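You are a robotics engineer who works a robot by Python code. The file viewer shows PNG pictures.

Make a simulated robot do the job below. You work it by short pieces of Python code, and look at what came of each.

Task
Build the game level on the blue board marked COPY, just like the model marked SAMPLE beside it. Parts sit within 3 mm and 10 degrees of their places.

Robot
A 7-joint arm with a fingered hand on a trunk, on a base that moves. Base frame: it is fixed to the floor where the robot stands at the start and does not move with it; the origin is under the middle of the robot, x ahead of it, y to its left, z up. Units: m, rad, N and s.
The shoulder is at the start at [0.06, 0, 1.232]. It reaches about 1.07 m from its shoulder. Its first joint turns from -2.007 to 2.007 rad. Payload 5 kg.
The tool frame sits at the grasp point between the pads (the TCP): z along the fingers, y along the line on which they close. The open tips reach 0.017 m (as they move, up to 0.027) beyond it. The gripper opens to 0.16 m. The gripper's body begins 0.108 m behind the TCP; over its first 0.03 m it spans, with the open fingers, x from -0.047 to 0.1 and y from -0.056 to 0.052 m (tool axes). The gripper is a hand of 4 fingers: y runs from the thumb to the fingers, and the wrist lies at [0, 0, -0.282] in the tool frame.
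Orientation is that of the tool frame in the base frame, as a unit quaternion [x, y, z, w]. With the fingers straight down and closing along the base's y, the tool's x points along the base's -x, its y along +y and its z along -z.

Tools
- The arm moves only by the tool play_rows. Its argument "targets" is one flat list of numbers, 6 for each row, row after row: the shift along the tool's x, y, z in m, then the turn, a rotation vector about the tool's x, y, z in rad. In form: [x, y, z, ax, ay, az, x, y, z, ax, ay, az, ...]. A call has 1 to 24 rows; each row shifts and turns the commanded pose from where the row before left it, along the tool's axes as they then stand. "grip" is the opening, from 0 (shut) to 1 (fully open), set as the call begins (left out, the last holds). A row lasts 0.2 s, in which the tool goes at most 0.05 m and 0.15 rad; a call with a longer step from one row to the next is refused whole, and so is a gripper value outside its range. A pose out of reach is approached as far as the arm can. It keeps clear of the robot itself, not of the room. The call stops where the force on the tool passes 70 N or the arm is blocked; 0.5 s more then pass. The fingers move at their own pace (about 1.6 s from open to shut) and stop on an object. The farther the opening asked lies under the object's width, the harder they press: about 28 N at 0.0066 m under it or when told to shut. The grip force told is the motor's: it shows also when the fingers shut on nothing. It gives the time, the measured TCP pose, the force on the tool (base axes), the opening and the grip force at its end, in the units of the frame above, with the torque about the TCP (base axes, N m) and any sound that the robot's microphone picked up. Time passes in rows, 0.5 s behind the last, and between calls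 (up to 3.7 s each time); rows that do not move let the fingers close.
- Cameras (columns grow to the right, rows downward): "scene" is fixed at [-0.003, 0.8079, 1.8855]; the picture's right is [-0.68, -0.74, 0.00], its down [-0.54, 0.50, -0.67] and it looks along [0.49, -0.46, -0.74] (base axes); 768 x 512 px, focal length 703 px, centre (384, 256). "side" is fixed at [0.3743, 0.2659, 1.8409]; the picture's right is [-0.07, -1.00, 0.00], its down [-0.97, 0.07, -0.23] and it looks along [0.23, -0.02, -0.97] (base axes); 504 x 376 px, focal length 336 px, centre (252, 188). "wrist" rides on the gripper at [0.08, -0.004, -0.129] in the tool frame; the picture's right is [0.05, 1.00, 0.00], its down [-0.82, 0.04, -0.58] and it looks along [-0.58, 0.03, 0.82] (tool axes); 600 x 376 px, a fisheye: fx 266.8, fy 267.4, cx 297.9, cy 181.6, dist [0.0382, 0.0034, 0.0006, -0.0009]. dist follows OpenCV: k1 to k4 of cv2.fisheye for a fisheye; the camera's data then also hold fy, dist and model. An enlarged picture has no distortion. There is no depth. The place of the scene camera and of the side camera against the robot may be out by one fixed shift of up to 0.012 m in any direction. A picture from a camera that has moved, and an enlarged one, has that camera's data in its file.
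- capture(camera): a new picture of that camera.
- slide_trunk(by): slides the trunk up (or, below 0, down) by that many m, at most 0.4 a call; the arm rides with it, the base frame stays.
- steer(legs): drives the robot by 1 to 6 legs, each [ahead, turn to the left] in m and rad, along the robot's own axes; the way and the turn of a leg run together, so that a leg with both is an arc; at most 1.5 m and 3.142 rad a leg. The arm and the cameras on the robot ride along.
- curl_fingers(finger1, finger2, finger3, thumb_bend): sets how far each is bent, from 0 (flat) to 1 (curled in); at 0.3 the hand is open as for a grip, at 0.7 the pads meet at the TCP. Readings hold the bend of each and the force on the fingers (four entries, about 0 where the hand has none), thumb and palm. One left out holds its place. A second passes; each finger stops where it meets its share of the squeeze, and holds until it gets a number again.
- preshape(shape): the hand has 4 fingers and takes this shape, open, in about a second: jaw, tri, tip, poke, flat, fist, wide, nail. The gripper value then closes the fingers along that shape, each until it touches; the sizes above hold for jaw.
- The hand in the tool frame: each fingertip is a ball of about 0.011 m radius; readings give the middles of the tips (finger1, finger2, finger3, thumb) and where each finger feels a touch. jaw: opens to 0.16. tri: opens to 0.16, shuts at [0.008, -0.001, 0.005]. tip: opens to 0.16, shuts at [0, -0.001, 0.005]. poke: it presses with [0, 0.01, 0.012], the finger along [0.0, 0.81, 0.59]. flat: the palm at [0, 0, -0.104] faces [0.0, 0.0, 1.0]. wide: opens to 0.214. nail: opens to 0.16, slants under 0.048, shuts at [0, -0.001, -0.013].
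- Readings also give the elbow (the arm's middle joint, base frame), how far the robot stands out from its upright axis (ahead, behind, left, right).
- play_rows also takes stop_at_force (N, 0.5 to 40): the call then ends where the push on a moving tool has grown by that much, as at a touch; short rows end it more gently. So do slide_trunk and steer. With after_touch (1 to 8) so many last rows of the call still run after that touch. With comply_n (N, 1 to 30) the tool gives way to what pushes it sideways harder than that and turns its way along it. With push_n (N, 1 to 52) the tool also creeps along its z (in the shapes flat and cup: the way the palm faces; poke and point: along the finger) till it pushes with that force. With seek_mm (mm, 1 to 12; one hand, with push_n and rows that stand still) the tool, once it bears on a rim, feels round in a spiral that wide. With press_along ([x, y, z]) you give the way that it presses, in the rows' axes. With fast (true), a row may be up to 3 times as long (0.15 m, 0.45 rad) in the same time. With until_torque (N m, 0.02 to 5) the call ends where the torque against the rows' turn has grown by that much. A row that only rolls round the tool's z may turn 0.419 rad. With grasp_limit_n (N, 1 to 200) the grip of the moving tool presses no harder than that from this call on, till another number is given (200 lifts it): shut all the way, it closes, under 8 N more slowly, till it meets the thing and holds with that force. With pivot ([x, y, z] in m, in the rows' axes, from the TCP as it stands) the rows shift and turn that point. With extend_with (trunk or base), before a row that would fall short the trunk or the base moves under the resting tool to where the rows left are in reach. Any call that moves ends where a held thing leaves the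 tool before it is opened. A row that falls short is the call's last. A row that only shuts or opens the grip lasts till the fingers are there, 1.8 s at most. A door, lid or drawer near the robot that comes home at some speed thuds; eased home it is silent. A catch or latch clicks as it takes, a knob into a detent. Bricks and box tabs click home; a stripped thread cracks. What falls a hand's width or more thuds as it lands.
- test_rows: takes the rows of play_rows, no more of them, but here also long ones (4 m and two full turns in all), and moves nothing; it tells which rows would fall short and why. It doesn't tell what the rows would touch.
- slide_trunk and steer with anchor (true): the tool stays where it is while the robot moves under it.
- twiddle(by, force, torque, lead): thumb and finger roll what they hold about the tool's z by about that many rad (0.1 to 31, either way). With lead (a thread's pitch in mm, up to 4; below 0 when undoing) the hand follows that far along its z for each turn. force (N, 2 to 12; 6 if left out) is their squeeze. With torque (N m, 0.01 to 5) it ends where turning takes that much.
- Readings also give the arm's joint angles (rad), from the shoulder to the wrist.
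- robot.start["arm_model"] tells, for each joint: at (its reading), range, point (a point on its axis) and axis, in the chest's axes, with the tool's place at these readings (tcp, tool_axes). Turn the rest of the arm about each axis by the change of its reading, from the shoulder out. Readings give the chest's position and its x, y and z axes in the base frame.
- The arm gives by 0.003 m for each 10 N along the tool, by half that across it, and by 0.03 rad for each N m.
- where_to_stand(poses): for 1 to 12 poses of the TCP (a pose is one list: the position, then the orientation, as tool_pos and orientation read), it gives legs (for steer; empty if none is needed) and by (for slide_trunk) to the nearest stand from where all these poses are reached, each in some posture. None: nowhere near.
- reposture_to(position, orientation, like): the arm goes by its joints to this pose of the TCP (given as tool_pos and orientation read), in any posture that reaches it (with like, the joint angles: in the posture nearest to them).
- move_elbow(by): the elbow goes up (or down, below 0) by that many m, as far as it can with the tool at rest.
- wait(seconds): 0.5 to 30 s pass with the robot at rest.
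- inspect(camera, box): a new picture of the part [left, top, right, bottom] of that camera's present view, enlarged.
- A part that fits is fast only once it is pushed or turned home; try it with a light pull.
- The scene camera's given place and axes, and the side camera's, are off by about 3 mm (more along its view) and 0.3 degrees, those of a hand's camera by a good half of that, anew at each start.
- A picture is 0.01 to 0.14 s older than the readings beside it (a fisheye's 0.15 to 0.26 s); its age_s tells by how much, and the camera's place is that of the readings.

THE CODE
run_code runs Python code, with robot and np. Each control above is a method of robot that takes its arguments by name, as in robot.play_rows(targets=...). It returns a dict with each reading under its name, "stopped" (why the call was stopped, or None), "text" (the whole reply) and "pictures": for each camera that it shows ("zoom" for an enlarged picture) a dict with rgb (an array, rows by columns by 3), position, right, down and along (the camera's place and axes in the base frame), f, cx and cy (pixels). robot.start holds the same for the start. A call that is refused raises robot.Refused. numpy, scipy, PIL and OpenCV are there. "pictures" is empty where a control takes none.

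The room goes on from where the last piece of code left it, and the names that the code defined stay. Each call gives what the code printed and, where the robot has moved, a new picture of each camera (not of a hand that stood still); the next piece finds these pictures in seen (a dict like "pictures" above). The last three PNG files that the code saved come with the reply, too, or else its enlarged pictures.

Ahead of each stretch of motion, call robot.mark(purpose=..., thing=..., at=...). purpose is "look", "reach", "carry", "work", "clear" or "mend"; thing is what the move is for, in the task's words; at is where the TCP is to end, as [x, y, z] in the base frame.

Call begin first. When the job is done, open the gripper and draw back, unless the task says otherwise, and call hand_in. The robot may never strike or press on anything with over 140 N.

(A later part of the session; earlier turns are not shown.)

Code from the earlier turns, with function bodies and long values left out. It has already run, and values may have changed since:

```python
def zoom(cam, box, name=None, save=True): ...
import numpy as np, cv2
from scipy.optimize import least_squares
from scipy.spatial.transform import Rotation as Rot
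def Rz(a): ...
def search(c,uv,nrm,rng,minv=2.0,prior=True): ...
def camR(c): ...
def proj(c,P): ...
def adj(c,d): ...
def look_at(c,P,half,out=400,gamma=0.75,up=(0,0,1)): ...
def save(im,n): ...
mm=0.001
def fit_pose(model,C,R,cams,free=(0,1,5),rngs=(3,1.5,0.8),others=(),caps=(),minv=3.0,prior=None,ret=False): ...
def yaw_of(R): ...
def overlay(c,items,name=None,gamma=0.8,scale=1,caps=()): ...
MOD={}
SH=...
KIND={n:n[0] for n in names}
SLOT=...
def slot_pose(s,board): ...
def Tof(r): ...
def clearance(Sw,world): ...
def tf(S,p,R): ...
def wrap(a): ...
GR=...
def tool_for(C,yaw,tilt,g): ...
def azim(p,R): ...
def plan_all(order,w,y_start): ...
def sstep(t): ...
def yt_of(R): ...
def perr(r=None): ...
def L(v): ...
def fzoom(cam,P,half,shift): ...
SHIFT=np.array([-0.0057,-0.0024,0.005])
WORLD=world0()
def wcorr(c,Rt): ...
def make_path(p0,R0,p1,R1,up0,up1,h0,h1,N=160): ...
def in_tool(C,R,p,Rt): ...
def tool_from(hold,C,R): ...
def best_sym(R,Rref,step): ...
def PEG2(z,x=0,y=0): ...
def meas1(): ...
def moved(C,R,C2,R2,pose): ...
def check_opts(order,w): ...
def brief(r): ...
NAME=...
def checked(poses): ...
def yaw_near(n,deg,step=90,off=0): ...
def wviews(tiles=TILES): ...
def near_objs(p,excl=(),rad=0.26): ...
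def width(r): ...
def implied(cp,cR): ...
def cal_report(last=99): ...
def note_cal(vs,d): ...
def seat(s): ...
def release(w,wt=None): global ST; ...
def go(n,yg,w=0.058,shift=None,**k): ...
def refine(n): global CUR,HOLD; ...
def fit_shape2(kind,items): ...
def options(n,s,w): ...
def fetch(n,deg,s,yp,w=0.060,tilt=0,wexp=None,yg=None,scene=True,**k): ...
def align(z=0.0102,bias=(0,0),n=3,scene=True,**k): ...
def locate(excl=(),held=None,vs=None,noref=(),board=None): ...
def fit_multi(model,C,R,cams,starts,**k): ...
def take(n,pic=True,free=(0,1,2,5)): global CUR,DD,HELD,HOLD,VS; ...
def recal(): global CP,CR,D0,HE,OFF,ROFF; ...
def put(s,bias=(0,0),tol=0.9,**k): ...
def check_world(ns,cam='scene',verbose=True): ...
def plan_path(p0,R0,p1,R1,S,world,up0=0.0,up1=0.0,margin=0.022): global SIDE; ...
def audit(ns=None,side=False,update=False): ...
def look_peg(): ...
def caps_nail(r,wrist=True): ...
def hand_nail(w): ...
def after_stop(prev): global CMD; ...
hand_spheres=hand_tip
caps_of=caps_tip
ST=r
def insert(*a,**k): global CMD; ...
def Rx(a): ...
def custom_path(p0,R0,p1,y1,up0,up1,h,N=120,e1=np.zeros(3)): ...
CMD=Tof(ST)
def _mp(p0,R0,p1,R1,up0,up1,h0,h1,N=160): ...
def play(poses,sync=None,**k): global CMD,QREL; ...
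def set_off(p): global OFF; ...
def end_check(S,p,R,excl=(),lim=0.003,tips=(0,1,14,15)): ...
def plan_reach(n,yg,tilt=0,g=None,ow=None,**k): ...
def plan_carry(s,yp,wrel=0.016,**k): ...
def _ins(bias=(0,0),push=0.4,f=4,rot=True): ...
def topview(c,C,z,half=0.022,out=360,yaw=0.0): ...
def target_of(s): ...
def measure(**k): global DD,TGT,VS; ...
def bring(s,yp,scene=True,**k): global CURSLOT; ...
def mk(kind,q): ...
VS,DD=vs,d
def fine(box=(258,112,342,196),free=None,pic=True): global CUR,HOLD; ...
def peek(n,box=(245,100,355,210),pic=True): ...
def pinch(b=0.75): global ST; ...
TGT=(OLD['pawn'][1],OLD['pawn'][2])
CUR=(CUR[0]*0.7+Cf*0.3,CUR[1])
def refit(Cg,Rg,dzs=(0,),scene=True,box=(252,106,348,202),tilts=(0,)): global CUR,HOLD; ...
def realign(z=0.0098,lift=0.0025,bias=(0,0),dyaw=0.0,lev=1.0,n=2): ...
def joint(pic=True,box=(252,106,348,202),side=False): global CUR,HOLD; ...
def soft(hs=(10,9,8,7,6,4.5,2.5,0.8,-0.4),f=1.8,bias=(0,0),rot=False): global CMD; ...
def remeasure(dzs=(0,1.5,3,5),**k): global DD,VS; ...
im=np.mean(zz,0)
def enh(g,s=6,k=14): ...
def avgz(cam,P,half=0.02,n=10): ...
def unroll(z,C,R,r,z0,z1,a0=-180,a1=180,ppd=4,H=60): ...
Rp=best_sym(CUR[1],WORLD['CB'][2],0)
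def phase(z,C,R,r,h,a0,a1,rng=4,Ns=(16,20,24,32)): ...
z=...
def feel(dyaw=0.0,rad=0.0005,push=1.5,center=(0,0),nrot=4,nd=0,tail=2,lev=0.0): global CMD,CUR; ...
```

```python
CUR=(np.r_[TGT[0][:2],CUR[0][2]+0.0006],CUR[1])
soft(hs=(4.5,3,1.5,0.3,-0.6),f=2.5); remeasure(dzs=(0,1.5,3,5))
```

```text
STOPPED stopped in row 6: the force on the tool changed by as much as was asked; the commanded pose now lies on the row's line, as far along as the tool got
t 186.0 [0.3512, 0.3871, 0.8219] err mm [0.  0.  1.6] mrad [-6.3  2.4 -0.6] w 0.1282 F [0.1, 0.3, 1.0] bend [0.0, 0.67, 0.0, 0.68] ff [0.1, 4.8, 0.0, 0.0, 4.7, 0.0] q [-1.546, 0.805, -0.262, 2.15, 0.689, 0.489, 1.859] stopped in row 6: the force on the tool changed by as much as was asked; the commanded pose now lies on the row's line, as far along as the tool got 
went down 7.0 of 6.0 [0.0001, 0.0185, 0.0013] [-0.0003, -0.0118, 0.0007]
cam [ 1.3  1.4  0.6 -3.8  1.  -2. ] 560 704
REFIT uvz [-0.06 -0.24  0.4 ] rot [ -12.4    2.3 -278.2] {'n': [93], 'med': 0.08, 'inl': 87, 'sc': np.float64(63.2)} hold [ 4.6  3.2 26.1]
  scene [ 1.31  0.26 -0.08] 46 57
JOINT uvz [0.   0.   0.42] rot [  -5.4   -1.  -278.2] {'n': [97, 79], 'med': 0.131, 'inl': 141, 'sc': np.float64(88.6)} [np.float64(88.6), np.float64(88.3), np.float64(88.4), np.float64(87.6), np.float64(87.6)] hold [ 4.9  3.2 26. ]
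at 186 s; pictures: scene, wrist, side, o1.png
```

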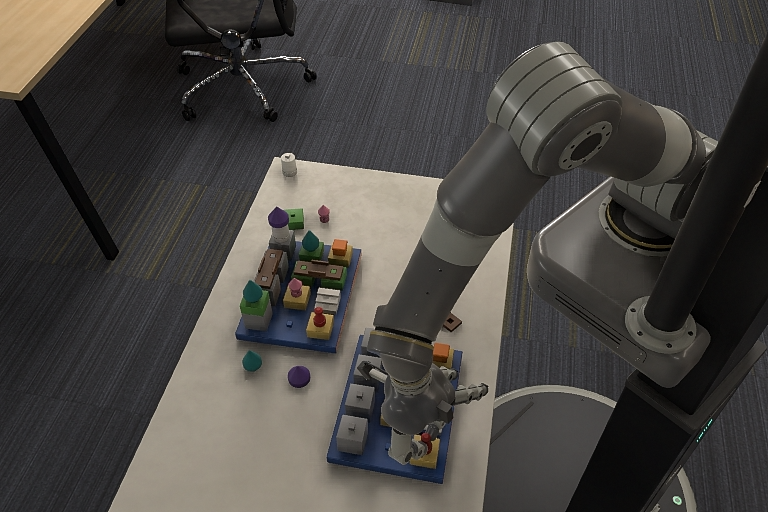

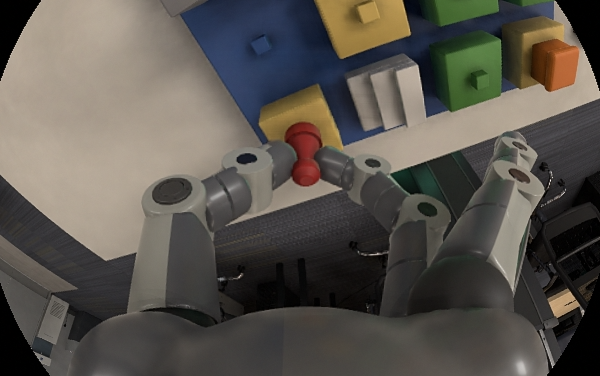

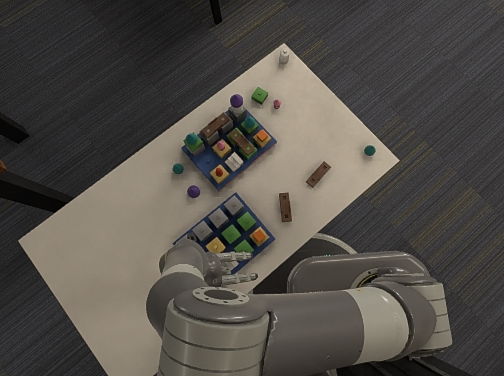

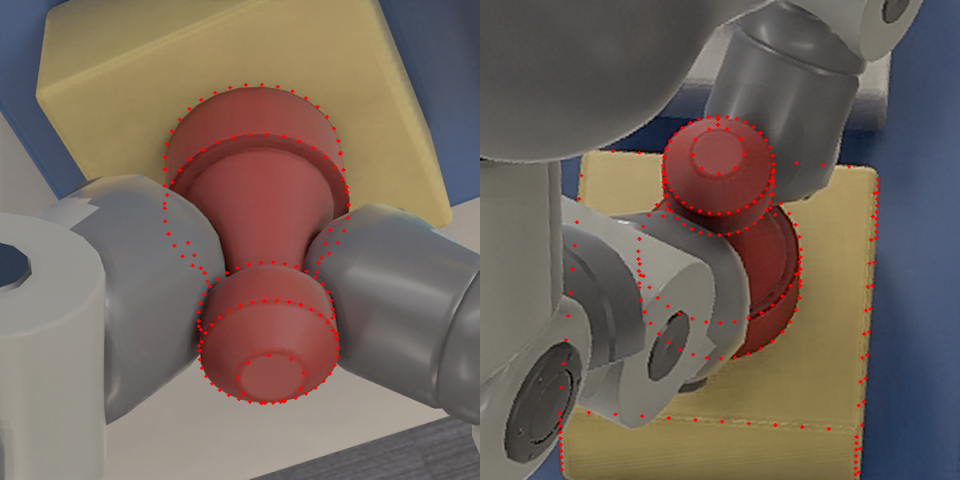

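```python
import inspect as _insp
print(SH); print(SLOT)
for n in ['b1','b2','gem','tree1','tree2','G1','tower','roof','CB','SB']:
    print(n,WORLD[n][1].round(4),round(np.degrees(yaw_of(WORLD[n][2])),1))
from PIL import Image
a=robot.capture(camera='scene')['pictures']['scene']['rgb']; b=robot.capture(camera='side')['pictures']['side']['rgb']
Image.fromarray(a).resize((1152,768)).save('s1.png'); Image.fromarray(b).resize((1008,752)).save('s2.png')
```

```text
{'tower': [np.float64(18.09), np.float64(11.09), np.float64(17.59), np.float64(16.38), np.float64(46.41)], 'tree': [np.float64(11.21), np.float64(10.76), np.float64(17.95), np.float64(17.98), np.float64(19.45), np.float64(1.63), np.float64(52.26)], 'roof': [np.float64(20.9), np.float64(11.21), np.float64(37.0)], 'gem': [np.float64(11.02), np.float64(10.94), np.float64(8.38), np.float64(13.25), np.float64(26.47), np.float64(45.92)], 'pawn': [np.float64(11.87), np.float64(11.67), np.float64(31.81), np.float64(7.9), np.float64(38.5), np.float64(3.71), np.float64(42.8)], 'chest': [np.float64(12.955150072332899), np.float64(16.226568164074866), np.float64(14.433622059155825), np.float64(22.39643901214198)], 'stairs': [np.float64(22.14166961783379), np.float64(21.977156768747307), np.float64(11.889818457280844), np.float64(17.96543322145884), np.float64(23.798700799749007), np.float64(-8.203740057750256), np.float64(7.586360809740152)], 'bridge': [np.float64(48.22), np.float64(16.14), np.float64(8.35), np.float64(14.16), np.float64(17.67), np.float64(1.92), np.float64(16.77), np.float64(5.55), np.float64(31.16)]}
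{'y00': ('Y', 0, 0, 0, 0), 's01': ('stairs', 0, 1, 0, 0), 'g02': ('G', 0, 2, 0, 0), 'y03': ('Y', 0, 3, 0, 0), 'y11': ('Y', 1, 1, 0, 0), 'g12': ('G', 1, 2, 0, 0), 'g13': ('G', 1, 3, 0, 0), 'k20': ('K', 2, 0, 0, 0), 'k21': ('K', 2, 1, 0, 0), 'k22': ('K', 2, 2, 0, 0), 'k23': ('K', 2, 3, 0, 0), 'g20': ('G', 2, 0, 48, 0), 't20': ('tree', 2, 0, 71.8, 0), 't13': ('tree', 1, 3, 23.8, 0), 'pawn': ('pawn', 0, 0, 23.8, 0), 'gem': ('gem', 1, 1, 23.8, 0), 'chest': ('chest', 0, 3, 23.8, 0), 'tower': ('tower', 2, 3, 47.9, 0), 'roof': ('roof', 2, 3, 94.1, 0), 'bf': ('bridge', 0.5, 2, 23.8, 1.5707963267948966), 'bb': ('bridge', 2, 1.5, 47.9, 0)}
b1 [0.6598 0.0162 0.751 ] -46.2
b2 [0.5552 0.1381 0.751 ] 1.7
gem [0.9219 0.1353 0.751 ] 28.0
tree1 [ 0.729  -0.1659  0.751 ] 0.0
tree2 [0.708  0.4873 0.751 ] 0.0
G1 [0.9604 0.1931 0.751 ] -36.3
tower [1.1063 0.0933 0.751 ] -56.2
roof [0.6278 0.4388 0.751 ] 0.0
CB [0.4569 0.3441 0.751 ] -54.0
SB [0.7807 0.3107 0.751 ] -52.3
at 186 s; pictures: s1.png, s2.png
```

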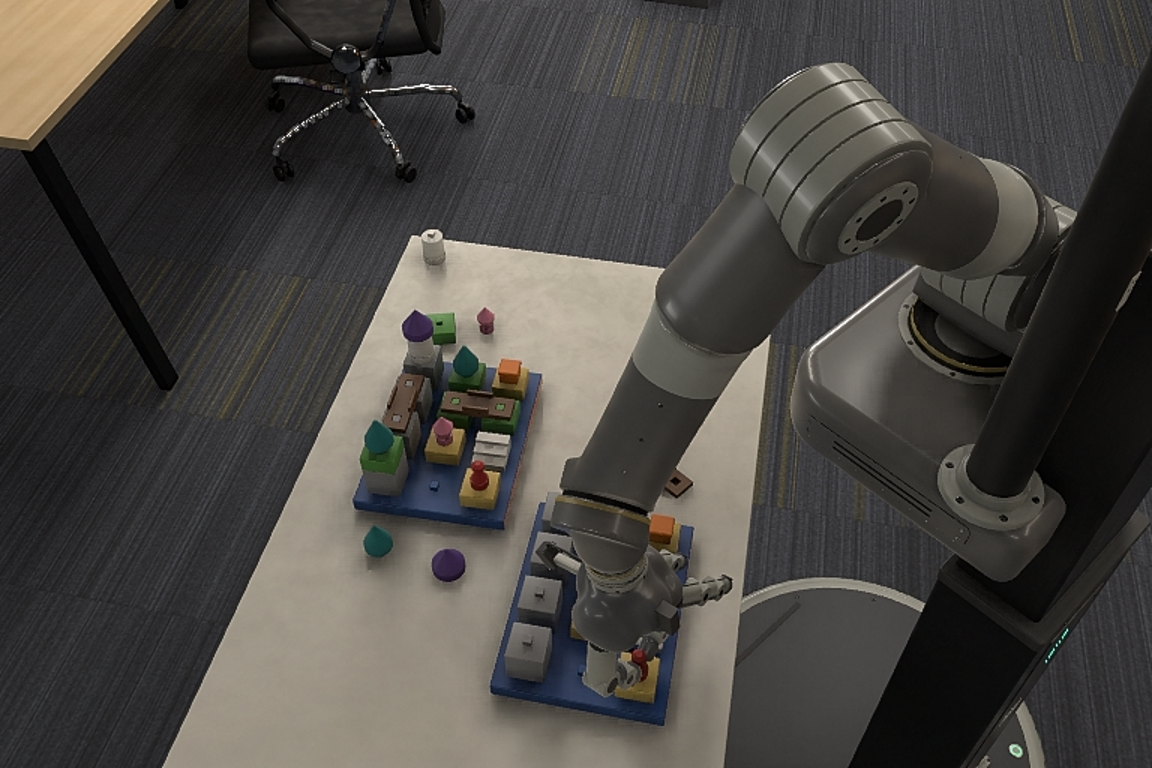

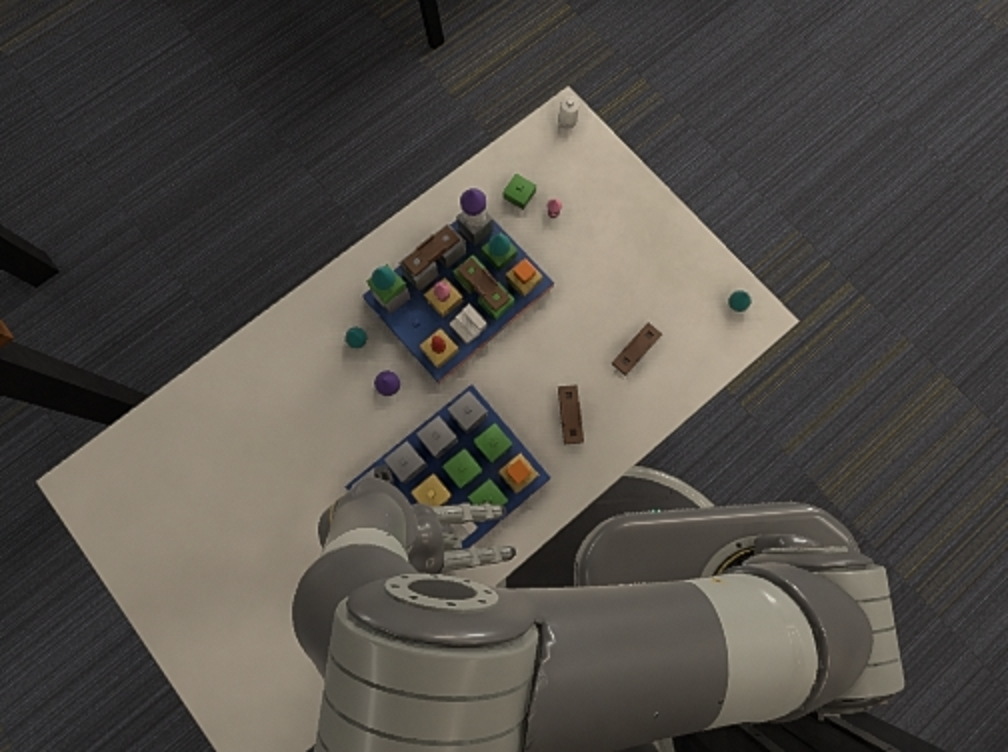

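```python
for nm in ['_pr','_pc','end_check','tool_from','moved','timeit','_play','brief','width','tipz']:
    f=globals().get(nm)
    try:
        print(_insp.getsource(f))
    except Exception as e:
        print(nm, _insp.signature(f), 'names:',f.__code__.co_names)
seat('pawn')
print(np.degrees(yt_of(CMD[1])),CMD[0],ST['joints'] if 'joints' in ST else list(ST.keys()))
```

```text
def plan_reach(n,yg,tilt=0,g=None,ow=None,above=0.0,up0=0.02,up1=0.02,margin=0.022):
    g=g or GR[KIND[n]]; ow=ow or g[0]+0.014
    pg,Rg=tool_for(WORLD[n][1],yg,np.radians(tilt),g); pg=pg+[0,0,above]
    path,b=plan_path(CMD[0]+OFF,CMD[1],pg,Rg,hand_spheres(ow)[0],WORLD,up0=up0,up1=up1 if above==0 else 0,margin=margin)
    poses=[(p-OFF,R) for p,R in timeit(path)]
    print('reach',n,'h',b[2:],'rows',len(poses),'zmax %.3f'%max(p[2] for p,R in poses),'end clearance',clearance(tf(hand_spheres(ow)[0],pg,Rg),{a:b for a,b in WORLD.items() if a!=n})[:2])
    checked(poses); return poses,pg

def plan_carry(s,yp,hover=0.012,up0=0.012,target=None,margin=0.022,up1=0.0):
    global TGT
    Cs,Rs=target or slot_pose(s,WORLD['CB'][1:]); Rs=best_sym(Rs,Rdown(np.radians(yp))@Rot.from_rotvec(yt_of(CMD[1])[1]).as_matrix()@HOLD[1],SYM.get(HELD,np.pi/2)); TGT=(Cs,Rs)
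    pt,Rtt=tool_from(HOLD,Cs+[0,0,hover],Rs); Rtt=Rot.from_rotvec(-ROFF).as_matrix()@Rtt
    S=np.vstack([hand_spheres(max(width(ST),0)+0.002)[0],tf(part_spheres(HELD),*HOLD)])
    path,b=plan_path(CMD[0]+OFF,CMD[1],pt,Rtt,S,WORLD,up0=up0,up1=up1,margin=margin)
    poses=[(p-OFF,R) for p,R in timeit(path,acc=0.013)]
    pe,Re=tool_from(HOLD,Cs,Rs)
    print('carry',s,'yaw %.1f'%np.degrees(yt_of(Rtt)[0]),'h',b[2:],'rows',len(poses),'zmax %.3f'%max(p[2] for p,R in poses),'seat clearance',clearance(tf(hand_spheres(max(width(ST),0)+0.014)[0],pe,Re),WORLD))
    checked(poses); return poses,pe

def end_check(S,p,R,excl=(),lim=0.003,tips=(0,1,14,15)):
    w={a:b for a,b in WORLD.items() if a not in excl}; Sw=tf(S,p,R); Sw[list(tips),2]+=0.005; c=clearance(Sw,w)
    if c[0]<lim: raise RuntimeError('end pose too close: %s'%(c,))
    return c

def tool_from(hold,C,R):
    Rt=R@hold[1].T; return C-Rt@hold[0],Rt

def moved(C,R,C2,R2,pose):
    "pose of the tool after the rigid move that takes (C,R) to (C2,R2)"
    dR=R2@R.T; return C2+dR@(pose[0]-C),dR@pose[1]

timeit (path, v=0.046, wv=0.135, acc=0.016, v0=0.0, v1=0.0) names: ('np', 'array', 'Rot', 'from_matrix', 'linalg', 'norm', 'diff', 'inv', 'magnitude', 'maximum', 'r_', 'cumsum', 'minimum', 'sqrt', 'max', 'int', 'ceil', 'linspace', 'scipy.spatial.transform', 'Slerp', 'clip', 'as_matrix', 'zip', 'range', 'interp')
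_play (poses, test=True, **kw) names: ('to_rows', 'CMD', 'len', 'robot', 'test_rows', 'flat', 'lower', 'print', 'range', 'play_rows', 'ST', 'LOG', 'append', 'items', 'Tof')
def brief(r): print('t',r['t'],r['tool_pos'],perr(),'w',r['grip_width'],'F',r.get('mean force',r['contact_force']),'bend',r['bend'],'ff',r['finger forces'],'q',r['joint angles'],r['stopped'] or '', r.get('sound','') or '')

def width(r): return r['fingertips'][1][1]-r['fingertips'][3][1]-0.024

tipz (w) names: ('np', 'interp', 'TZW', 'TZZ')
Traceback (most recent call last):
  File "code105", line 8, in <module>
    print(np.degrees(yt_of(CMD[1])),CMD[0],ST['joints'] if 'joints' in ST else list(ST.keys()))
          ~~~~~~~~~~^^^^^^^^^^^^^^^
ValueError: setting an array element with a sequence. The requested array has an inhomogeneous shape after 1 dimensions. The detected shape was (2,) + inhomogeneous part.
at 186 s; pictures: none, as the robot has not moved
```

```python
import itertools
for order in ([('b2','bb'),('gem','gem'),('tree1','t13'),('b1','bf'),('G1','g20'),('tree2','t20'),('tower','tower'),('roof','roof')],
              [('tree1','t13'),('gem','gem'),('b2','bb'),('b1','bf'),('G1','g20'),('tree2','t20'),('tower','tower'),('roof','roof')],
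              [('tree1','t13'),('b2','bb'),('gem','gem'),('b1','bf'),('G1','g20'),('tree2','t20'),('tower','tower'),('roof','roof')],
              [('b2','bb'),('gem','gem'),('G1','g20'),('tree2','t20'),('tower','tower'),('roof','roof'),('tree1','t13'),('b1','bf')]):
    plan_all(order,WORLD,np.radians(-81)); print()
```

```text
b2 bb 1 yg -88 yp 36 tilt 0 c1 28 b1 c2 14 k21_ q -115 -23
gem gem 4 yg -17 yp 81 tilt 0 c1 27 G1 c2 3 k21_ q -29 15
tree1 t13 120 yg -0 yp -24 tilt 0 c1 242 SB c2 13 g13_ q 20 -73
b1 bf 2 yg 44 yp -54 tilt 0 c1 45 SB c2 5 chest_ q 41 -114
G1 g20 8 yg -36 yp 36 tilt 0 c1 4 S_k23 c2 18 k20_ q -52 -33
tree2 t20 168 yg 75 yp 81 tilt 0 c1 15 SB c2 11 g20_ q 26 12
tower tower 22 yg 79 yp 81 tilt -20 c1 151 SB c2 26 bb_ q 70 21
roof roof 189 yg 75 yp 81 tilt 0 c1 23 SB c2 19 tower_ q 24 34
15.051778675537673

tree1 t13 140 yg -75 yp -69 tilt 0 c1 82 b1 c2 13 g12_ q -55 -118
gem gem 6 yg -62 yp 81 tilt 0 c1 20 G1 c2 3 k21_ q -74 15
b2 bb 1 yg -88 yp 36 tilt 0 c1 28 b1 c2 14 k21_ q -115 -23
b1 bf 2 yg 44 yp -54 tilt 0 c1 45 SB c2 5 chest_ q 41 -114
G1 g20 8 yg -36 yp 36 tilt 0 c1 4 S_k23 c2 18 k20_ q -52 -33
tree2 t20 168 yg 75 yp 81 tilt 0 c1 15 SB c2 11 g20_ q 26 12
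tower tower 22 yg 79 yp 81 tilt -20 c1 151 SB c2 26 bb_ q 70 21
roof roof 189 yg 75 yp 81 tilt 0 c1 23 SB c2 19 tower_ q 24 34
15.191405015697221

tree1 t13 140 yg -75 yp -69 tilt 0 c1 82 b1 c2 13 g12_ q -55 -118
b2 bb 1 yg -88 yp 36 tilt 0 c1 28 b1 c2 14 k21_ q -115 -23
gem gem 4 yg -17 yp 81 tilt 0 c1 27 G1 c2 3 k21_ q -29 15
b1 bf 2 yg 44 yp -54 tilt 0 c1 45 SB c2 5 chest_ q 41 -114
G1 g20 8 yg -36 yp 36 tilt 0 c1 4 S_k23 c2 18 k20_ q -52 -33
tree2 t20 168 yg 75 yp 81 tilt 0 c1 15 SB c2 11 g20_ q 26 12
tower tower 22 yg 79 yp 81 tilt -20 c1 151 SB c2 26 bb_ q 70 21
roof roof 189 yg 75 yp 81 tilt 0 c1 23 SB c2 19 tower_ q 24 34
13.101426775266155

b2 bb 1 yg -88 yp 36 tilt 0 c1 28 b1 c2 14 k21_ q -115 -23
gem gem 4 yg -17 yp 81 tilt 0 c1 27 G1 c2 3 k21_ q -29 15
G1 g20 8 yg -36 yp 36 tilt 0 c1 4 S_k23 c2 18 k20_ q -52 -33
tree2 t20 168 yg 75 yp 81 tilt 0 c1 15 SB c2 11 g20_ q 26 12
tower tower 22 yg 79 yp 81 tilt -20 c1 151 SB c2 26 bb_ q 70 21
roof roof 189 yg 45 yp 6 tilt 0 c1 25 k22_ c2 19 tower_ q -6 -41
tree1 t13 120 yg -0 yp -24 tilt 0 c1 242 SB c2 11 roof_ q 20 -73
b1 bf 2 yg 44 yp -54 tilt 0 c1 45 SB c2 5 chest_ q 41 -114
16.65772687200852
at 186 s; pictures: none, as the robot has not moved
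```

```python
Cg=WORLD['gem'][1]; Cs=WORLD['S_gem'][1]
ims=[]
for cam in ('scene','side'):
    row=[]
    for C,n in ((Cg,'gem'),(Cs,'S_gem')):
        z=look_at(fzoom(cam,C+[0,0,0.02],0.05,SHIFT),C+[0,0,0.02],0.035,400,1.0)
        row+= [overlay(z,[],gamma=0.7),overlay(z,[WORLD[n]],gamma=0.7)]
    ims.append(np.hstack(row))
save(np.vstack(ims),'o1.png')
wo={a:b for a,b in WORLD.items() if a!='gem'}
Cs,Rs=target_of('gem'); g=GR['gem']
for yp in np.arange(-121.5,150,22.5):
    o=[]
    for t in (-16,-8,0,8,16):
        p2,R2=tool_for(Cs,np.radians(yp),np.radians(t),g); S,npin=hand_spheres(g[0]+0.014); S=tf(S,p2,R2)
        S[[0,1,14,15],2]+=0.005
        c=clearance(S,wo); o.append('%5.1f %-6s'%(c[0]*1000,c[1]))
    az,d=azim(p2,R2)
    print('%6.1f'%yp,o,'q %.0f'%np.degrees(wrap(np.radians(yp)-az)))
for yg in np.arange(-129.5,150,45):
    o=[]
    for t in (-16,-8,0,8,16):
        p2,R2=tool_for(Cg,np.radians(yg),np.radians(t),g); S,npin=hand_spheres(g[0]+0.016); S=tf(S,p2,R2)
        c=clearance(S,wo); az,d=azim(p2,R2); o.append('%5.1f %-6s %.3f'%(c[0]*1000,c[1],d))
    print('%6.1f'%yg,o,'q %.0f'%np.degrees(wrap(np.radians(yg)-az)))
```

```text
-121.5 [' -4.8 k21_  ', ' -4.1 k21_  ', ' -3.5 k21_  ', ' -3.1 k21_  ', ' -2.8 k21_  '] q 161
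 -99.0 ['-11.4 chest_', ' -6.8 chest_', ' -2.3 chest_', '  2.1 chest_', '  6.2 chest_'] q -177
 -76.5 ['  6.3 chest_', '  3.4 chest_', '  0.6 chest_', ' -1.7 chest_', ' -2.9 chest_'] q -153
 -54.0 [' -6.2 k23_  ', ' -3.9 k23_  ', '  0.1 k23_  ', '  3.9 chest_', '  1.7 chest_'] q -127
 -31.5 ['-11.1 k23_  ', ' -8.4 k23_  ', ' -4.3 k23_  ', ' -0.3 k23_  ', '  3.4 k23_  '] q -100
  -9.0 ['  0.4 k21_  ', ' -0.3 k23_  ', ' -4.3 k23_  ', ' -8.6 k23_  ', '-13.2 k23_  '] q -72
  13.5 [' -5.7 k21_  ', ' -5.0 k21_  ', ' -4.4 k21_  ', ' -4.0 k21_  ', ' -3.7 k21_  '] q -45
  36.0 [' -6.6 k21_  ', ' -6.3 k21_  ', ' -6.2 k21_  ', ' -6.3 k21_  ', ' -6.6 k21_  '] q -20
  58.5 [' -3.8 k21_  ', ' -4.1 k21_  ', ' -4.5 k21_  ', ' -5.1 k21_  ', ' -5.7 k21_  '] q 3
  81.0 ['  6.0 k20_  ', '  4.7 k21_  ', '  3.3 k21_  ', '  1.9 k21_  ', '  0.4 k21_  '] q 25
 103.5 [' 11.2 y11_  ', '  9.2 k20_  ', '  6.4 k20_  ', '  2.7 k20_  ', ' -1.6 k20_  '] q 45
 126.0 [' 11.8 y11_  ', ' 11.8 y11_  ', ' 11.7 y11_  ', ' 11.8 y11_  ', ' 11.8 y11_  '] q 64
 148.5 ['  2.3 pawn_ ', '  5.1 pawn_ ', '  8.2 pawn_ ', ' 11.2 y11_  ', ' 10.5 k22_  '] q 83
-129.5 [' -0.8 G1     0.736', ' -0.7 G1     0.708', ' -0.7 G1     0.683', ' -0.9 G1     0.660', ' -1.1 G1     0.641'] q -147
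 -84.5 ['  4.8 G1     0.762', '  6.4 G1     0.722', '  8.0 G1     0.683', '  9.1 G1     0.645', ' 10.2 G1     0.611'] q -97
 -39.5 [' 27.6 S_t13  0.747', ' 29.4 S_t13  0.714', ' 32.0 S_t13  0.683', ' 35.1 G1     0.654', ' 35.2 G1     0.628'] q -47
   5.5 ['-21.2 S_roof 0.699', ' -0.8 S_roof 0.689', ' 12.1 G1     0.683', ' 13.6 G1     0.680', ' 15.1 G1     0.682'] q 0
  50.5 [' -2.2 G1     0.641', ' -2.0 G1     0.660', ' -1.8 G1     0.683', ' -1.8 G1     0.708', ' -1.9 G1     0.736'] q 44
  95.5 ['-14.3 S_k23  0.611', '-15.3 S_k23  0.645', '-16.9 S_k23  0.683', '-18.9 S_k23  0.722', '-19.7 S_k23  0.762'] q 84
 140.5 ['-18.1 S_g13  0.628', '-21.8 S_g13  0.654', '-24.0 S_g13  0.683', '-21.4 S_g13  0.714', '-21.3 S_g13  0.747'] q 125
at 186 s; pictures: o1.png
```

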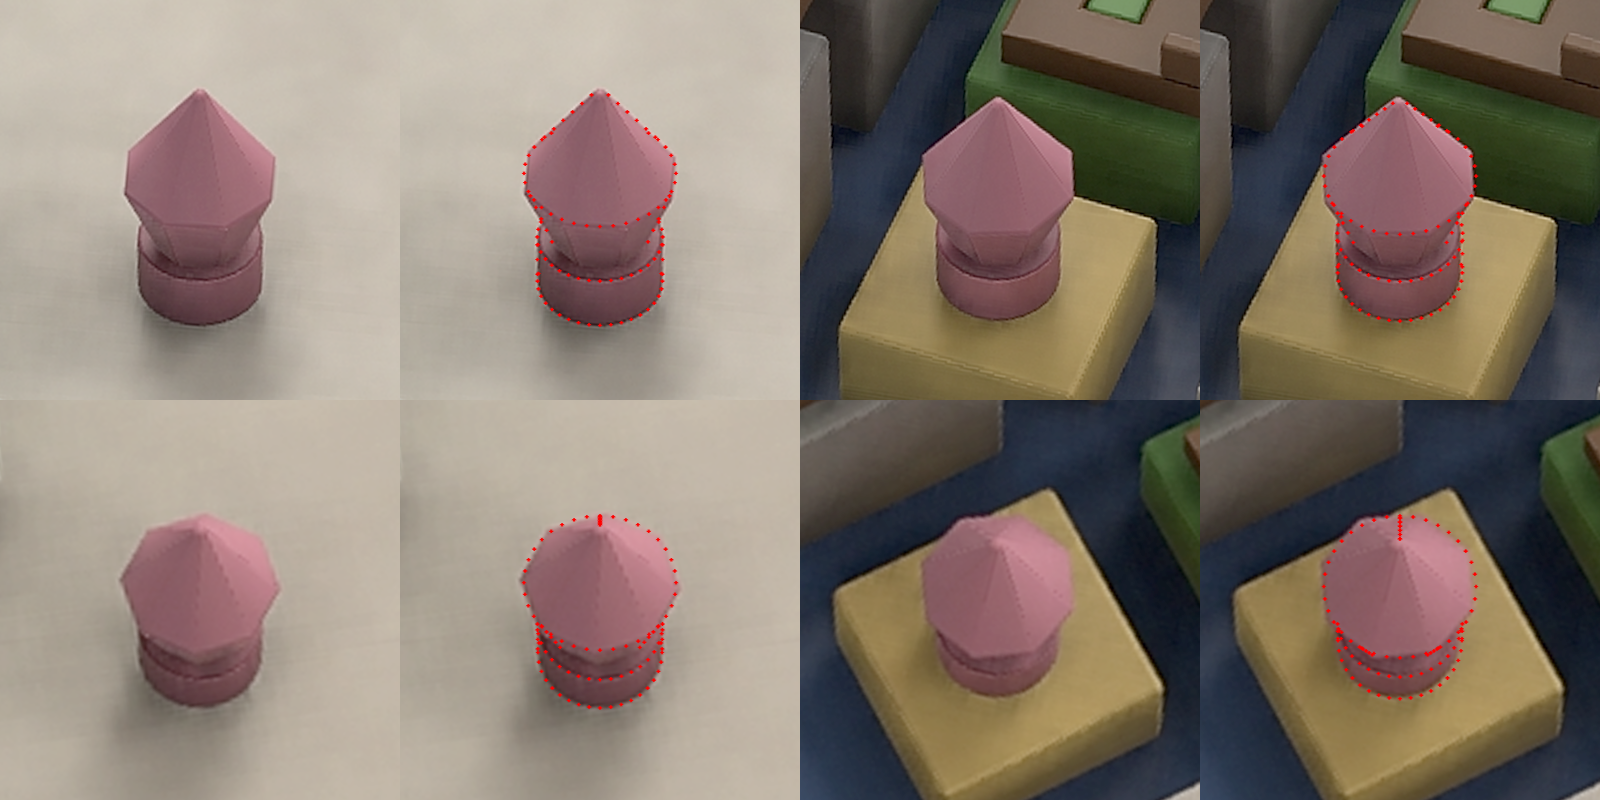

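```python
def table(s,kd,w,yps,tilts=(-8,0,8),ow=0.014):
    Cs,Rs=slot_pose(s,w['CB'][1:]); g=GR[kd]
    for yp in yps:
        o=[]
        for t in tilts:
            p2,R2=tool_for(Cs,np.radians(yp),np.radians(t),g); S,npin=hand_spheres(g[0]+ow); S=tf(S,p2,R2)
            S[[0,1,14,15],2]+=0.005
            c=clearance(S,w); az,d=azim(p2,R2); o.append('%5.1f %-6s %.3f'%(c[0]*1000,c[1],d))
        print('%6.1f'%yp,o,'q %.0f'%np.degrees(wrap(np.radians(yp)-az)))
def with_(w,*pairs):
    w=dict(w)
    for n,s in pairs: del w[n]; w[s+'_']=(MOD[KIND[n]],*slot_pose(s,w['CB'][1:]))
    return w
print('tree1'); table('t13','tree',WORLD,np.arange(-114,40,15))
w=with_(WORLD,('tree1','t13')); print('bb'); table('bb','bridge',w,[36,-144])
w=with_(w,('b2','bb')); print('gem'); table('gem','gem',w,[103.5,126,148.5],(-8,-4,0,4,8))
w2=with_(w,('b1','bf')); print('gem after bf'); table('gem','gem',w2,[103.5,126,148.5],(-8,-4,0,4,8))
w=with_(w,('gem','gem')); print('bf'); table('bf','bridge',w,[-54,126],(-12,-8,-4,0,4,8,12))
print(np.degrees(yt_of(CMD[1])[0]),CMD[0],ST['joint angles'])
```

```text
tree1
-114.0 [' -7.6 k23_   0.395', ' -7.3 k23_   0.381', ' -6.8 k23_   0.373'] q -169
 -99.0 [' -0.5 k23_   0.404', '  1.2 k23_   0.381', '  1.6 k22_   0.364'] q -154
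 -84.0 ['  5.0 k22_   0.411', '  6.7 k22_   0.381', '  8.0 k22_   0.356'] q -138
 -69.0 [' 11.5 g12_   0.416', ' 11.5 g12_   0.381', ' 11.5 g12_   0.350'] q -121
 -54.0 [' 11.3 g12_   0.419', ' 11.4 g12_   0.381', ' 11.3 g12_   0.346'] q -104
 -39.0 [' 11.5 g12_   0.420', ' 11.5 g12_   0.381', ' 11.5 g12_   0.345'] q -88
 -24.0 [' 11.3 k23_   0.418', ' 11.7 g13_   0.381', ' 11.7 g13_   0.347'] q -71
  -9.0 [' -0.0 k23_   0.415', '  1.6 k23_   0.381', '  3.2 k23_   0.351'] q -54
   6.0 [' -7.9 k23_   0.409', ' -7.5 k23_   0.381', ' -6.9 k23_   0.358'] q -38
  21.0 [' -8.4 k23_   0.401', ' -8.3 k23_   0.381', ' -8.2 k23_   0.366'] q -22
  36.0 [' -8.7 k23_   0.392', ' -8.6 k23_   0.381', ' -8.7 k23_   0.376'] q -6
bb
  36.0 [' 13.1 k21_   0.476', ' 13.0 k21_   0.459', ' 13.0 k21_   0.446'] q -18
-144.0 [' 13.1 k22_   0.446', ' 13.1 k22_   0.459', ' 13.0 k22_   0.476'] q 153
gem
 103.5 ['  8.9 k20_   0.404', '  7.5 k20_   0.414', '  6.1 k20_   0.425', '  4.8 k20_   0.437', '  2.6 k20_   0.450'] q 41
 126.0 [' 11.7 y11_   0.394', ' 11.7 y11_   0.409', ' 11.7 y11_   0.425', ' 11.7 y11_   0.442', ' 11.7 y11_   0.459'] q 62
 148.5 ['  5.0 pawn_  0.388', '  6.5 pawn_  0.406', '  8.0 pawn_  0.425', '  9.5 pawn_  0.444', ' 10.0 bb_    0.463'] q 83
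gem after bf
 103.5 ['  6.2 bf_    0.404', '  6.0 bf_    0.414', '  5.8 bf_    0.425', '  4.8 k20_   0.437', '  2.6 k20_   0.450'] q 41
 126.0 ['  7.8 bf_    0.394', '  8.3 bf_    0.409', '  8.9 bf_    0.425', '  9.4 bf_    0.442', ' 10.0 bf_    0.459'] q 62
 148.5 ['  5.0 pawn_  0.388', '  6.5 pawn_  0.406', '  8.0 pawn_  0.425', '  9.5 pawn_  0.444', ' 10.0 bb_    0.463'] q 83
bf
 -54.0 ['  4.6 t13_   0.427', '  5.7 t13_   0.408', '  5.7 chest_ 0.390', '  4.9 chest_ 0.373', '  4.2 chest_ 0.356', '  3.4 chest_ 0.340', '  2.6 chest_ 0.326'] q -119
 126.0 ['-16.2 pawn_  0.326', '-16.0 pawn_  0.340', '-15.8 pawn_  0.356', '-15.5 pawn_  0.373', '-16.2 pawn_  0.390', '-17.3 pawn_  0.408', '-16.2 pawn_  0.427'] q 69
-80.58007341734064 [0.3512 0.3871 0.8203] [-1.546, 0.805, -0.262, 2.15, 0.689, 0.489, 1.859]
at 186 s; pictures: none, as the robot has not moved
```

```python
poses,pg=go('tree1',np.radians(-78),w=0.054,up0=0.03)
release(0.054)
robot.mark(purpose='reach',thing=NAME['tree'],at=L(pg))
r=play(poses+[poses[-1]],test=False); brief(r); print(r.get('touch'))
q=peek('tree1')
_=audit(['pawn_','y00_'])
```

```text
reach tree1 h (0.07, 0.19, -0.05) rows 21 zmax 0.919 end clearance (np.float64(0.08175015931293542), 'b1')
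open [-0.0003, 0.0327, 0.0039] [0.0006, -0.0308, 0.0036] [0.0, 0.1, 0.1, 0.0, 0.0, 0.0]
  raw err mm [-0.5 -1.3  4.5] mrad [-4.6  5.5 -1.2]
t 191.9 [0.7287, -0.1675, 0.7766] err mm [-0.3 -0.8  2.7] mrad [-2.8  3.3 -0.7] w 0.156 F [0.3, 0.1, 0.5] bend [0.0, 0.56, 0.0, 0.56] ff [0.0, 0.0, 0.1, 0.0, 0.0, 0.0] q [0.143, 0.965, -0.237, 1.922, 0.522, 0.38, 0.393]  
None
seen [-2.5  3.7 -3.6] {'n': [40], 'med': 0.118, 'inl': 33, 'sc': np.float64(21.4)} grasp point in tool [-1.6 -3.7 12. ]
pawn_ stored [0.2 1.  0. ] seen [-0.4  0.2  0. ] yaw -37.0 {'n': [133], 'med': 0.117, 'inl': 109}
y00_ stored [0.2 1.  0. ] seen [-0.4 -0.2  0. ] yaw 0.3 {'n': [77], 'med': 0.077, 'inl': 65}
at 192 s; pictures: scene, wrist, side, o1.png
```

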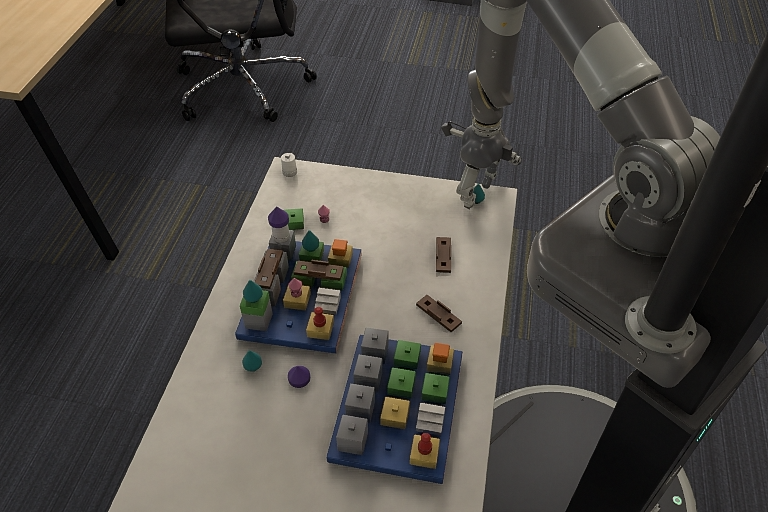

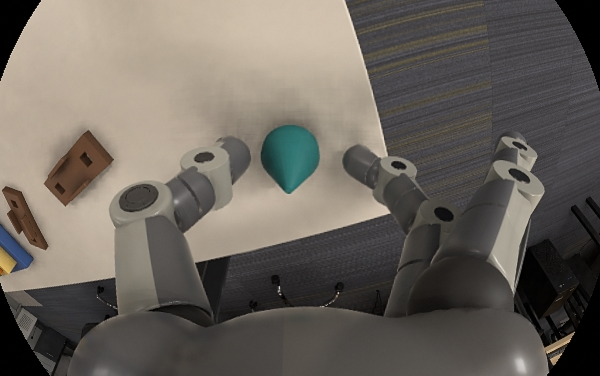

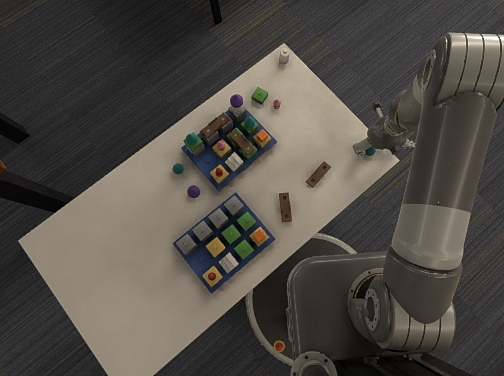

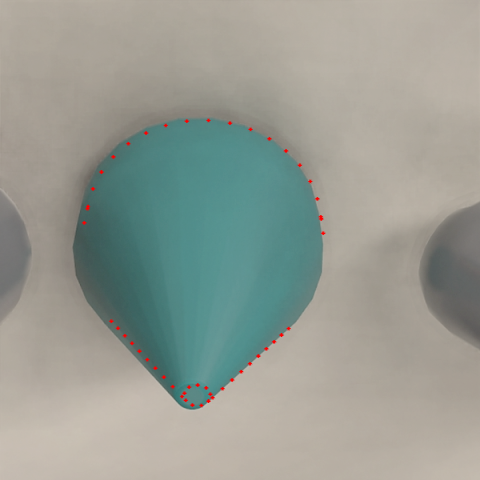

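```python
p,Rt=Tof(ST); z=wcorr(zoom('wrist',[240,108,340,208]),Rt); C0,R0=WORLD['tree1'][1:]
(C,R,info),sc=fit_multi(MOD['tree'],C0,R0,[z],[Rt[:,0]*a*mm+Rt[:,1]*b*mm+np.array([0,0,c*mm]) for a in(0,2,-2) for b in(-2,-4,-6) for c in (0,-3)],free=(0,1,2),rngs=(3,2,1.2,0.7),minv=1.2,caps=caps_of(ST))
pi,Ri=implied(z['position'],camR(z)); print(((C-C0)*1000).round(1),info,sc,(in_tool(C+[0,0,0.0165],R,pi,Ri)[0]*1000).round(1), (pi-p)*1000)
zs=fzoom('scene',C0+[0,0,0.02],0.05,SHIFT); zd=fzoom('side',C0+[0,0,0.02],0.05,SHIFT)
save(np.hstack([overlay(z,[(MOD['tree'],C,R)],gamma=0.6,scale=0.8)]+[overlay(look_at(k_,C0+[0,0,0.02],0.04,480,1.0),[WORLD['tree1']],gamma=0.7) for k_ in (zs,zd)]),'o1.png')
print(ST['fingertips'],ST['tool_pos'],CMD[0])
r=robot.capture(camera='wrist'); print(r.get('tool_pos'))
```

```text
[-1.1  4.7 -0.5] {'n': [50], 'med': 0.038, 'inl': 49, 'sc': np.float64(41.9)} [np.float64(41.7), np.float64(41.9), np.float64(41.8), np.float64(41.8), np.float64(41.8), np.float64(41.8), np.float64(41.7), np.float64(21.1), np.float64(41.6), np.float64(41.8), np.float64(41.8), np.float64(41.7), np.float64(41.8), np.float64(41.7), np.float64(41.7), np.float64(41.7), np.float64(41.8), np.float64(41.6)] [ 0.  -4.4  8.8] [ 0.1352  2.1332 -0.6902]
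[[0.03, 0.1257, -0.0172], [-0.0003, 0.0381, 0.006], [-0.03, 0.1269, -0.017], [-0.0007, -0.0403, 0.0046]] [0.7287, -0.1675, 0.7766] [ 0.729  -0.1667  0.7739]
None
at 192 s; pictures: o1.png
```

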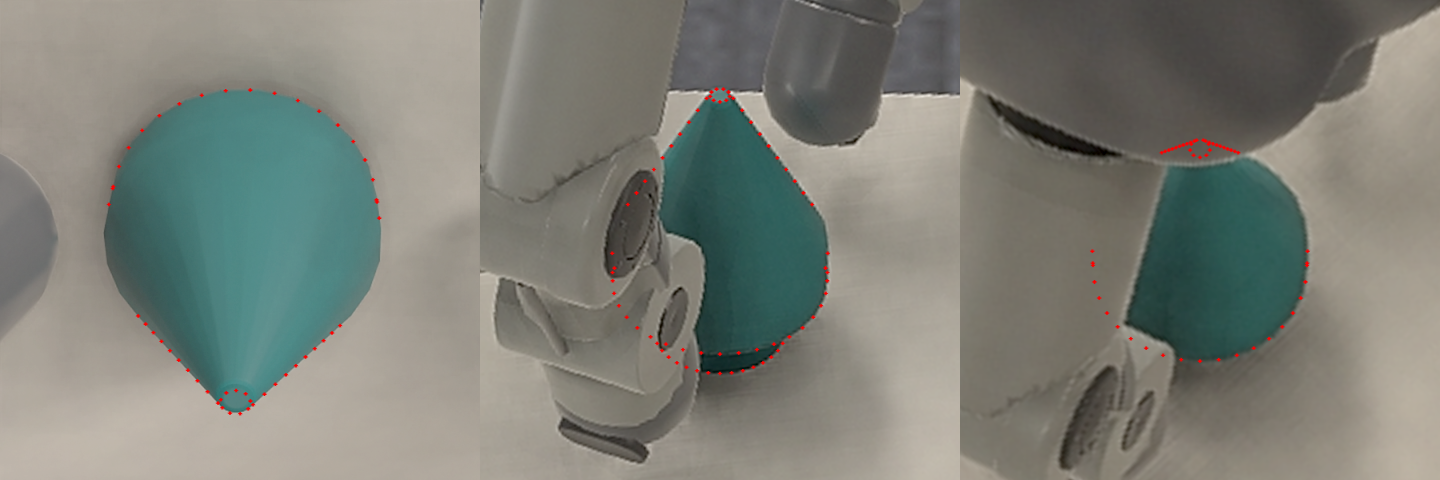

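```python
p1=CMD[0]+CMD[1][:,1]*(-0.0034)+[0,0,-0.002]
robot.mark(purpose='reach',thing=NAME['tree'],at=L(p1))
r=play([(p1,CMD[1])],test=False); brief(r)
r=pinch()
WORLD['tree1']=(MOD['tree'],C,R)
info=take('tree1')
```

```text
t 192.3 [0.7284, -0.1628, 0.7748] err mm [0.1 0.6 2.9] mrad [-2.8  3.3 -0.7] w 0.156 F [-0.2, 0.0, 1.3] bend [0.0, 0.56, 0.0, 0.56] ff [0.0, 0.0, 0.0, 0.0, 0.0, 0.1] q [0.14, 0.969, -0.232, 1.925, 0.529, 0.37, 0.398]  
t 193.6 [0.7284, -0.1624, 0.7748] err mm [0.1 1.  2.9] mrad [-2.6  1.3 -0.7] w 0.1419 F [0.12, -0.11, 0.05] bend [0.0, 0.61, 0.0, 0.64] ff [0.1, 3.9, 0.0, 0.0, 4.2, 0.0] q [0.14, 0.967, -0.232, 1.925, 0.529, 0.37, 0.398]  
[0.0, 0.0288, 0.0053] [-0.0001, -0.026, 0.0048] [None, [0.0006, 0.0207, 0.0049], None, [-0.0008, -0.0148, 0.0053]]
moved [ 0.4 -3.6  0.2] [0. 0. 0.] {'n': [46], 'med': 0.065, 'inl': 42, 'sc': np.float64(31.6)} hold [-0.2  1.9 23.9]
at 194 s; pictures: scene, wrist, side, o1.png
```

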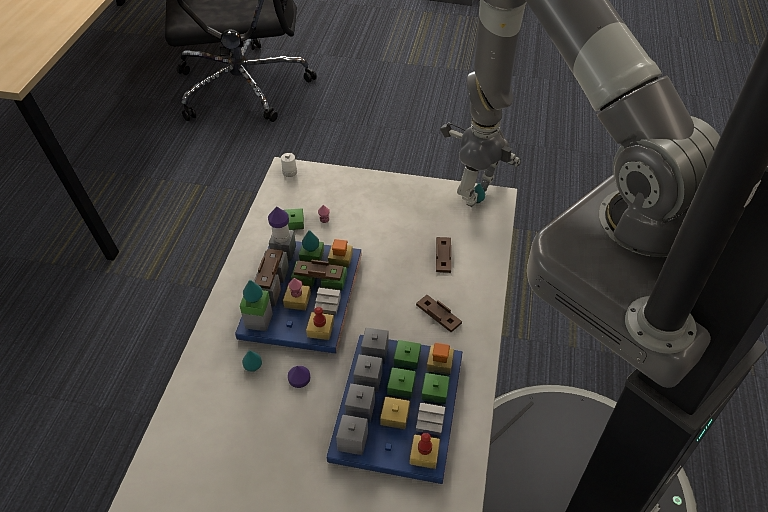

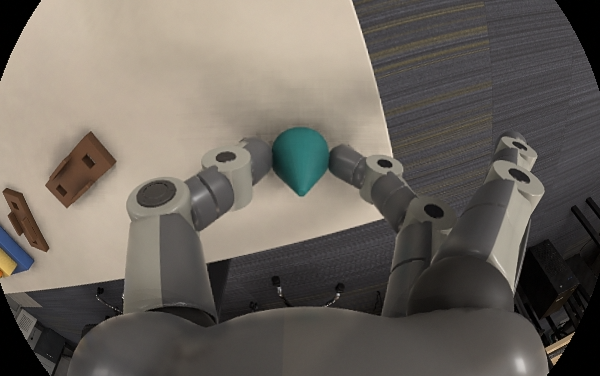

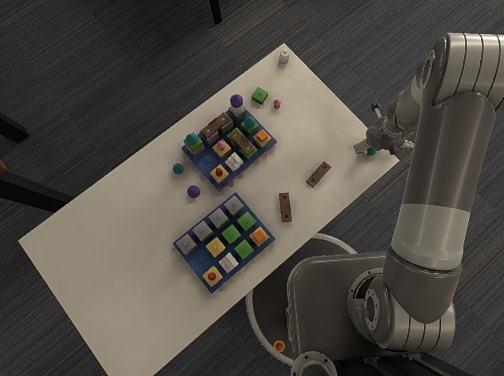

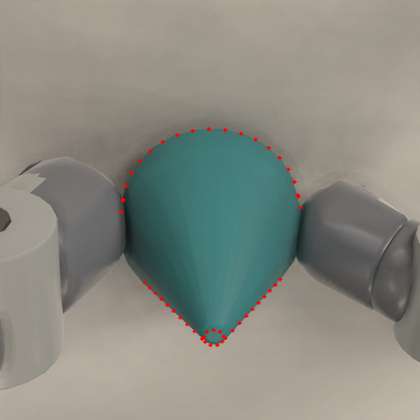

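```python
z=wcorr(zoom('wrist',[255,112,345,202]),Tof(ST)[1]); C,R=CUR
d=R.T@(z['position']-C); a0=np.degrees(np.arctan2(d[1],d[0])); print(a0, np.degrees(yaw_of(R)))
for h,r_ in ((0.018,0.01795),(0.0185,0.018)):
    print(phase(z,C,R,r_,h,a0-62,a0+62,rng=5))
# sample tree, from the fixed cameras
save(overlay(z,[],gamma=0.6,scale=1.5),'o1.png')
print(np.degrees(yaw_of(WORLD['g13_'][2])),np.degrees(yaw_of(WORLD['CB'][2])))
```

```text
16.412666432620675 0.0
[(16, 0.236, 14.8), (20, 0.154, 7.2), (24, 0.176, 3.8), (32, 0.189, 9.2)]
[(16, 0.241, 14.3), (20, 0.148, 6.5), (24, 0.183, 4.2), (32, 0.116, 9.5)]
-54.03197231350789 -54.01590799813993
at 194 s; pictures: o1.png
```

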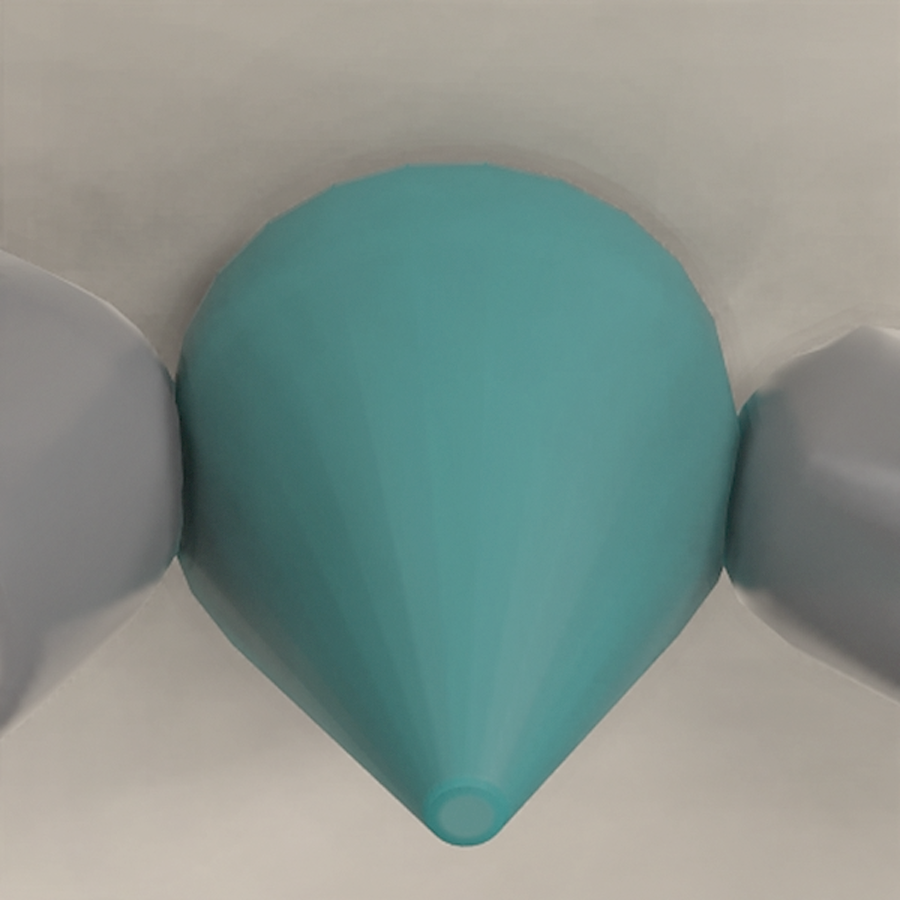

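```python
import cv2
from scipy.ndimage import map_coordinates
def rimtrace(z,C,R,r,h,span=65,key=lambda im:im[...,1]-im[...,0],dr=0.0012,N=24,plot=True):
    im=cv2.GaussianBlur(key(z['rgb'].astype(np.float32)),(0,0),0.8)
    d=R.T@(z['position']-C); a0=np.arctan2(d[1],d[0]); a=a0+np.radians(np.arange(-span,span,0.5)); rs=r+np.linspace(-dr,dr,97); out=[]
    for t in a:
        P=np.c_[rs*np.cos(t),rs*np.sin(t),np.full(len(rs),h)]@R.T+C; u=proj(z,P); v=map_coordinates(im,[u[:,1],u[:,0]],order=1)
        lo,hi=np.median(v[-12:]),np.median(v[:12]); s=np.clip((v-lo)/(hi-lo+1e-6),0,1); out.append((rs[0]+s.sum()*(rs[1]-rs[0]))*1000)
    out=np.array(out); x=a-a.mean(); M=np.c_[np.cos(N*a),np.sin(N*a),x**0,x,x**2,x**3,x**4]
    s=least_squares(lambda w_:M@w_-out,np.r_[0,0,out.mean(),0,0,0,0],loss='soft_l1',f_scale=0.03).x; res=out-M[:,2:]@s[2:]
    ph=np.degrees(np.arctan2(s[1],s[0]))/N%(360/N); print('amp %.3f phase %.1f rms %.3f r %.2f'%(np.hypot(s[0],s[1]),ph,np.std(out-M@s),s[2]))
    if plot:
        cv=np.full((240,1100,3),255,np.uint8)
        for arr,col in ((res,(0,0,0)),(M[:,:2]@s[:2],(255,0,0))): cv2.polylines(cv,[np.c_[np.linspace(10,1090,len(a)),120-arr*500].astype(np.int32)],False,col,1)
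        save(cv,'o1.png')
    return ph
ph=rimtrace(z,C,R,0.018,0.018,span=60)
```

```text
amp 0.079 phase 7.6 rms 0.162 r 18.12
at 194 s; pictures: o1.png
```

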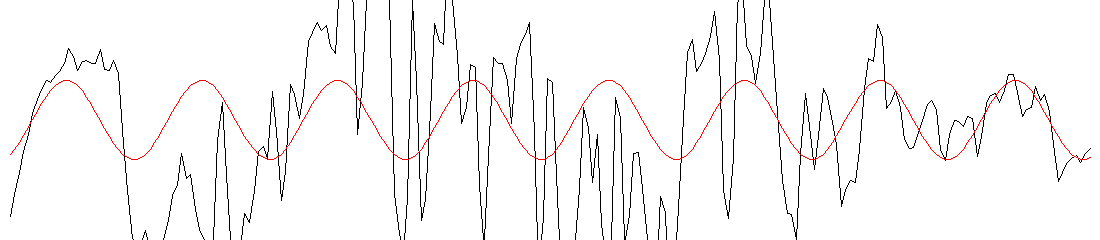

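```python
ph=rimtrace(z,C,R,0.018,0.018,span=60,key=lambda im:im@np.array([0.3,0.59,0.11],np.float32),dr=0.0008)
import shutil; shutil.copy('o1.png','o2.png')
ph=rimtrace(z,C,R,0.018,0.018,span=60,key=lambda im:im[...,0],dr=0.0008)
```

```text
amp 0.019 phase 10.5 rms 0.188 r 17.87
amp 0.137 phase 11.3 rms 0.301 r 17.83
at 194 s; pictures: o2.png, o1.png
```

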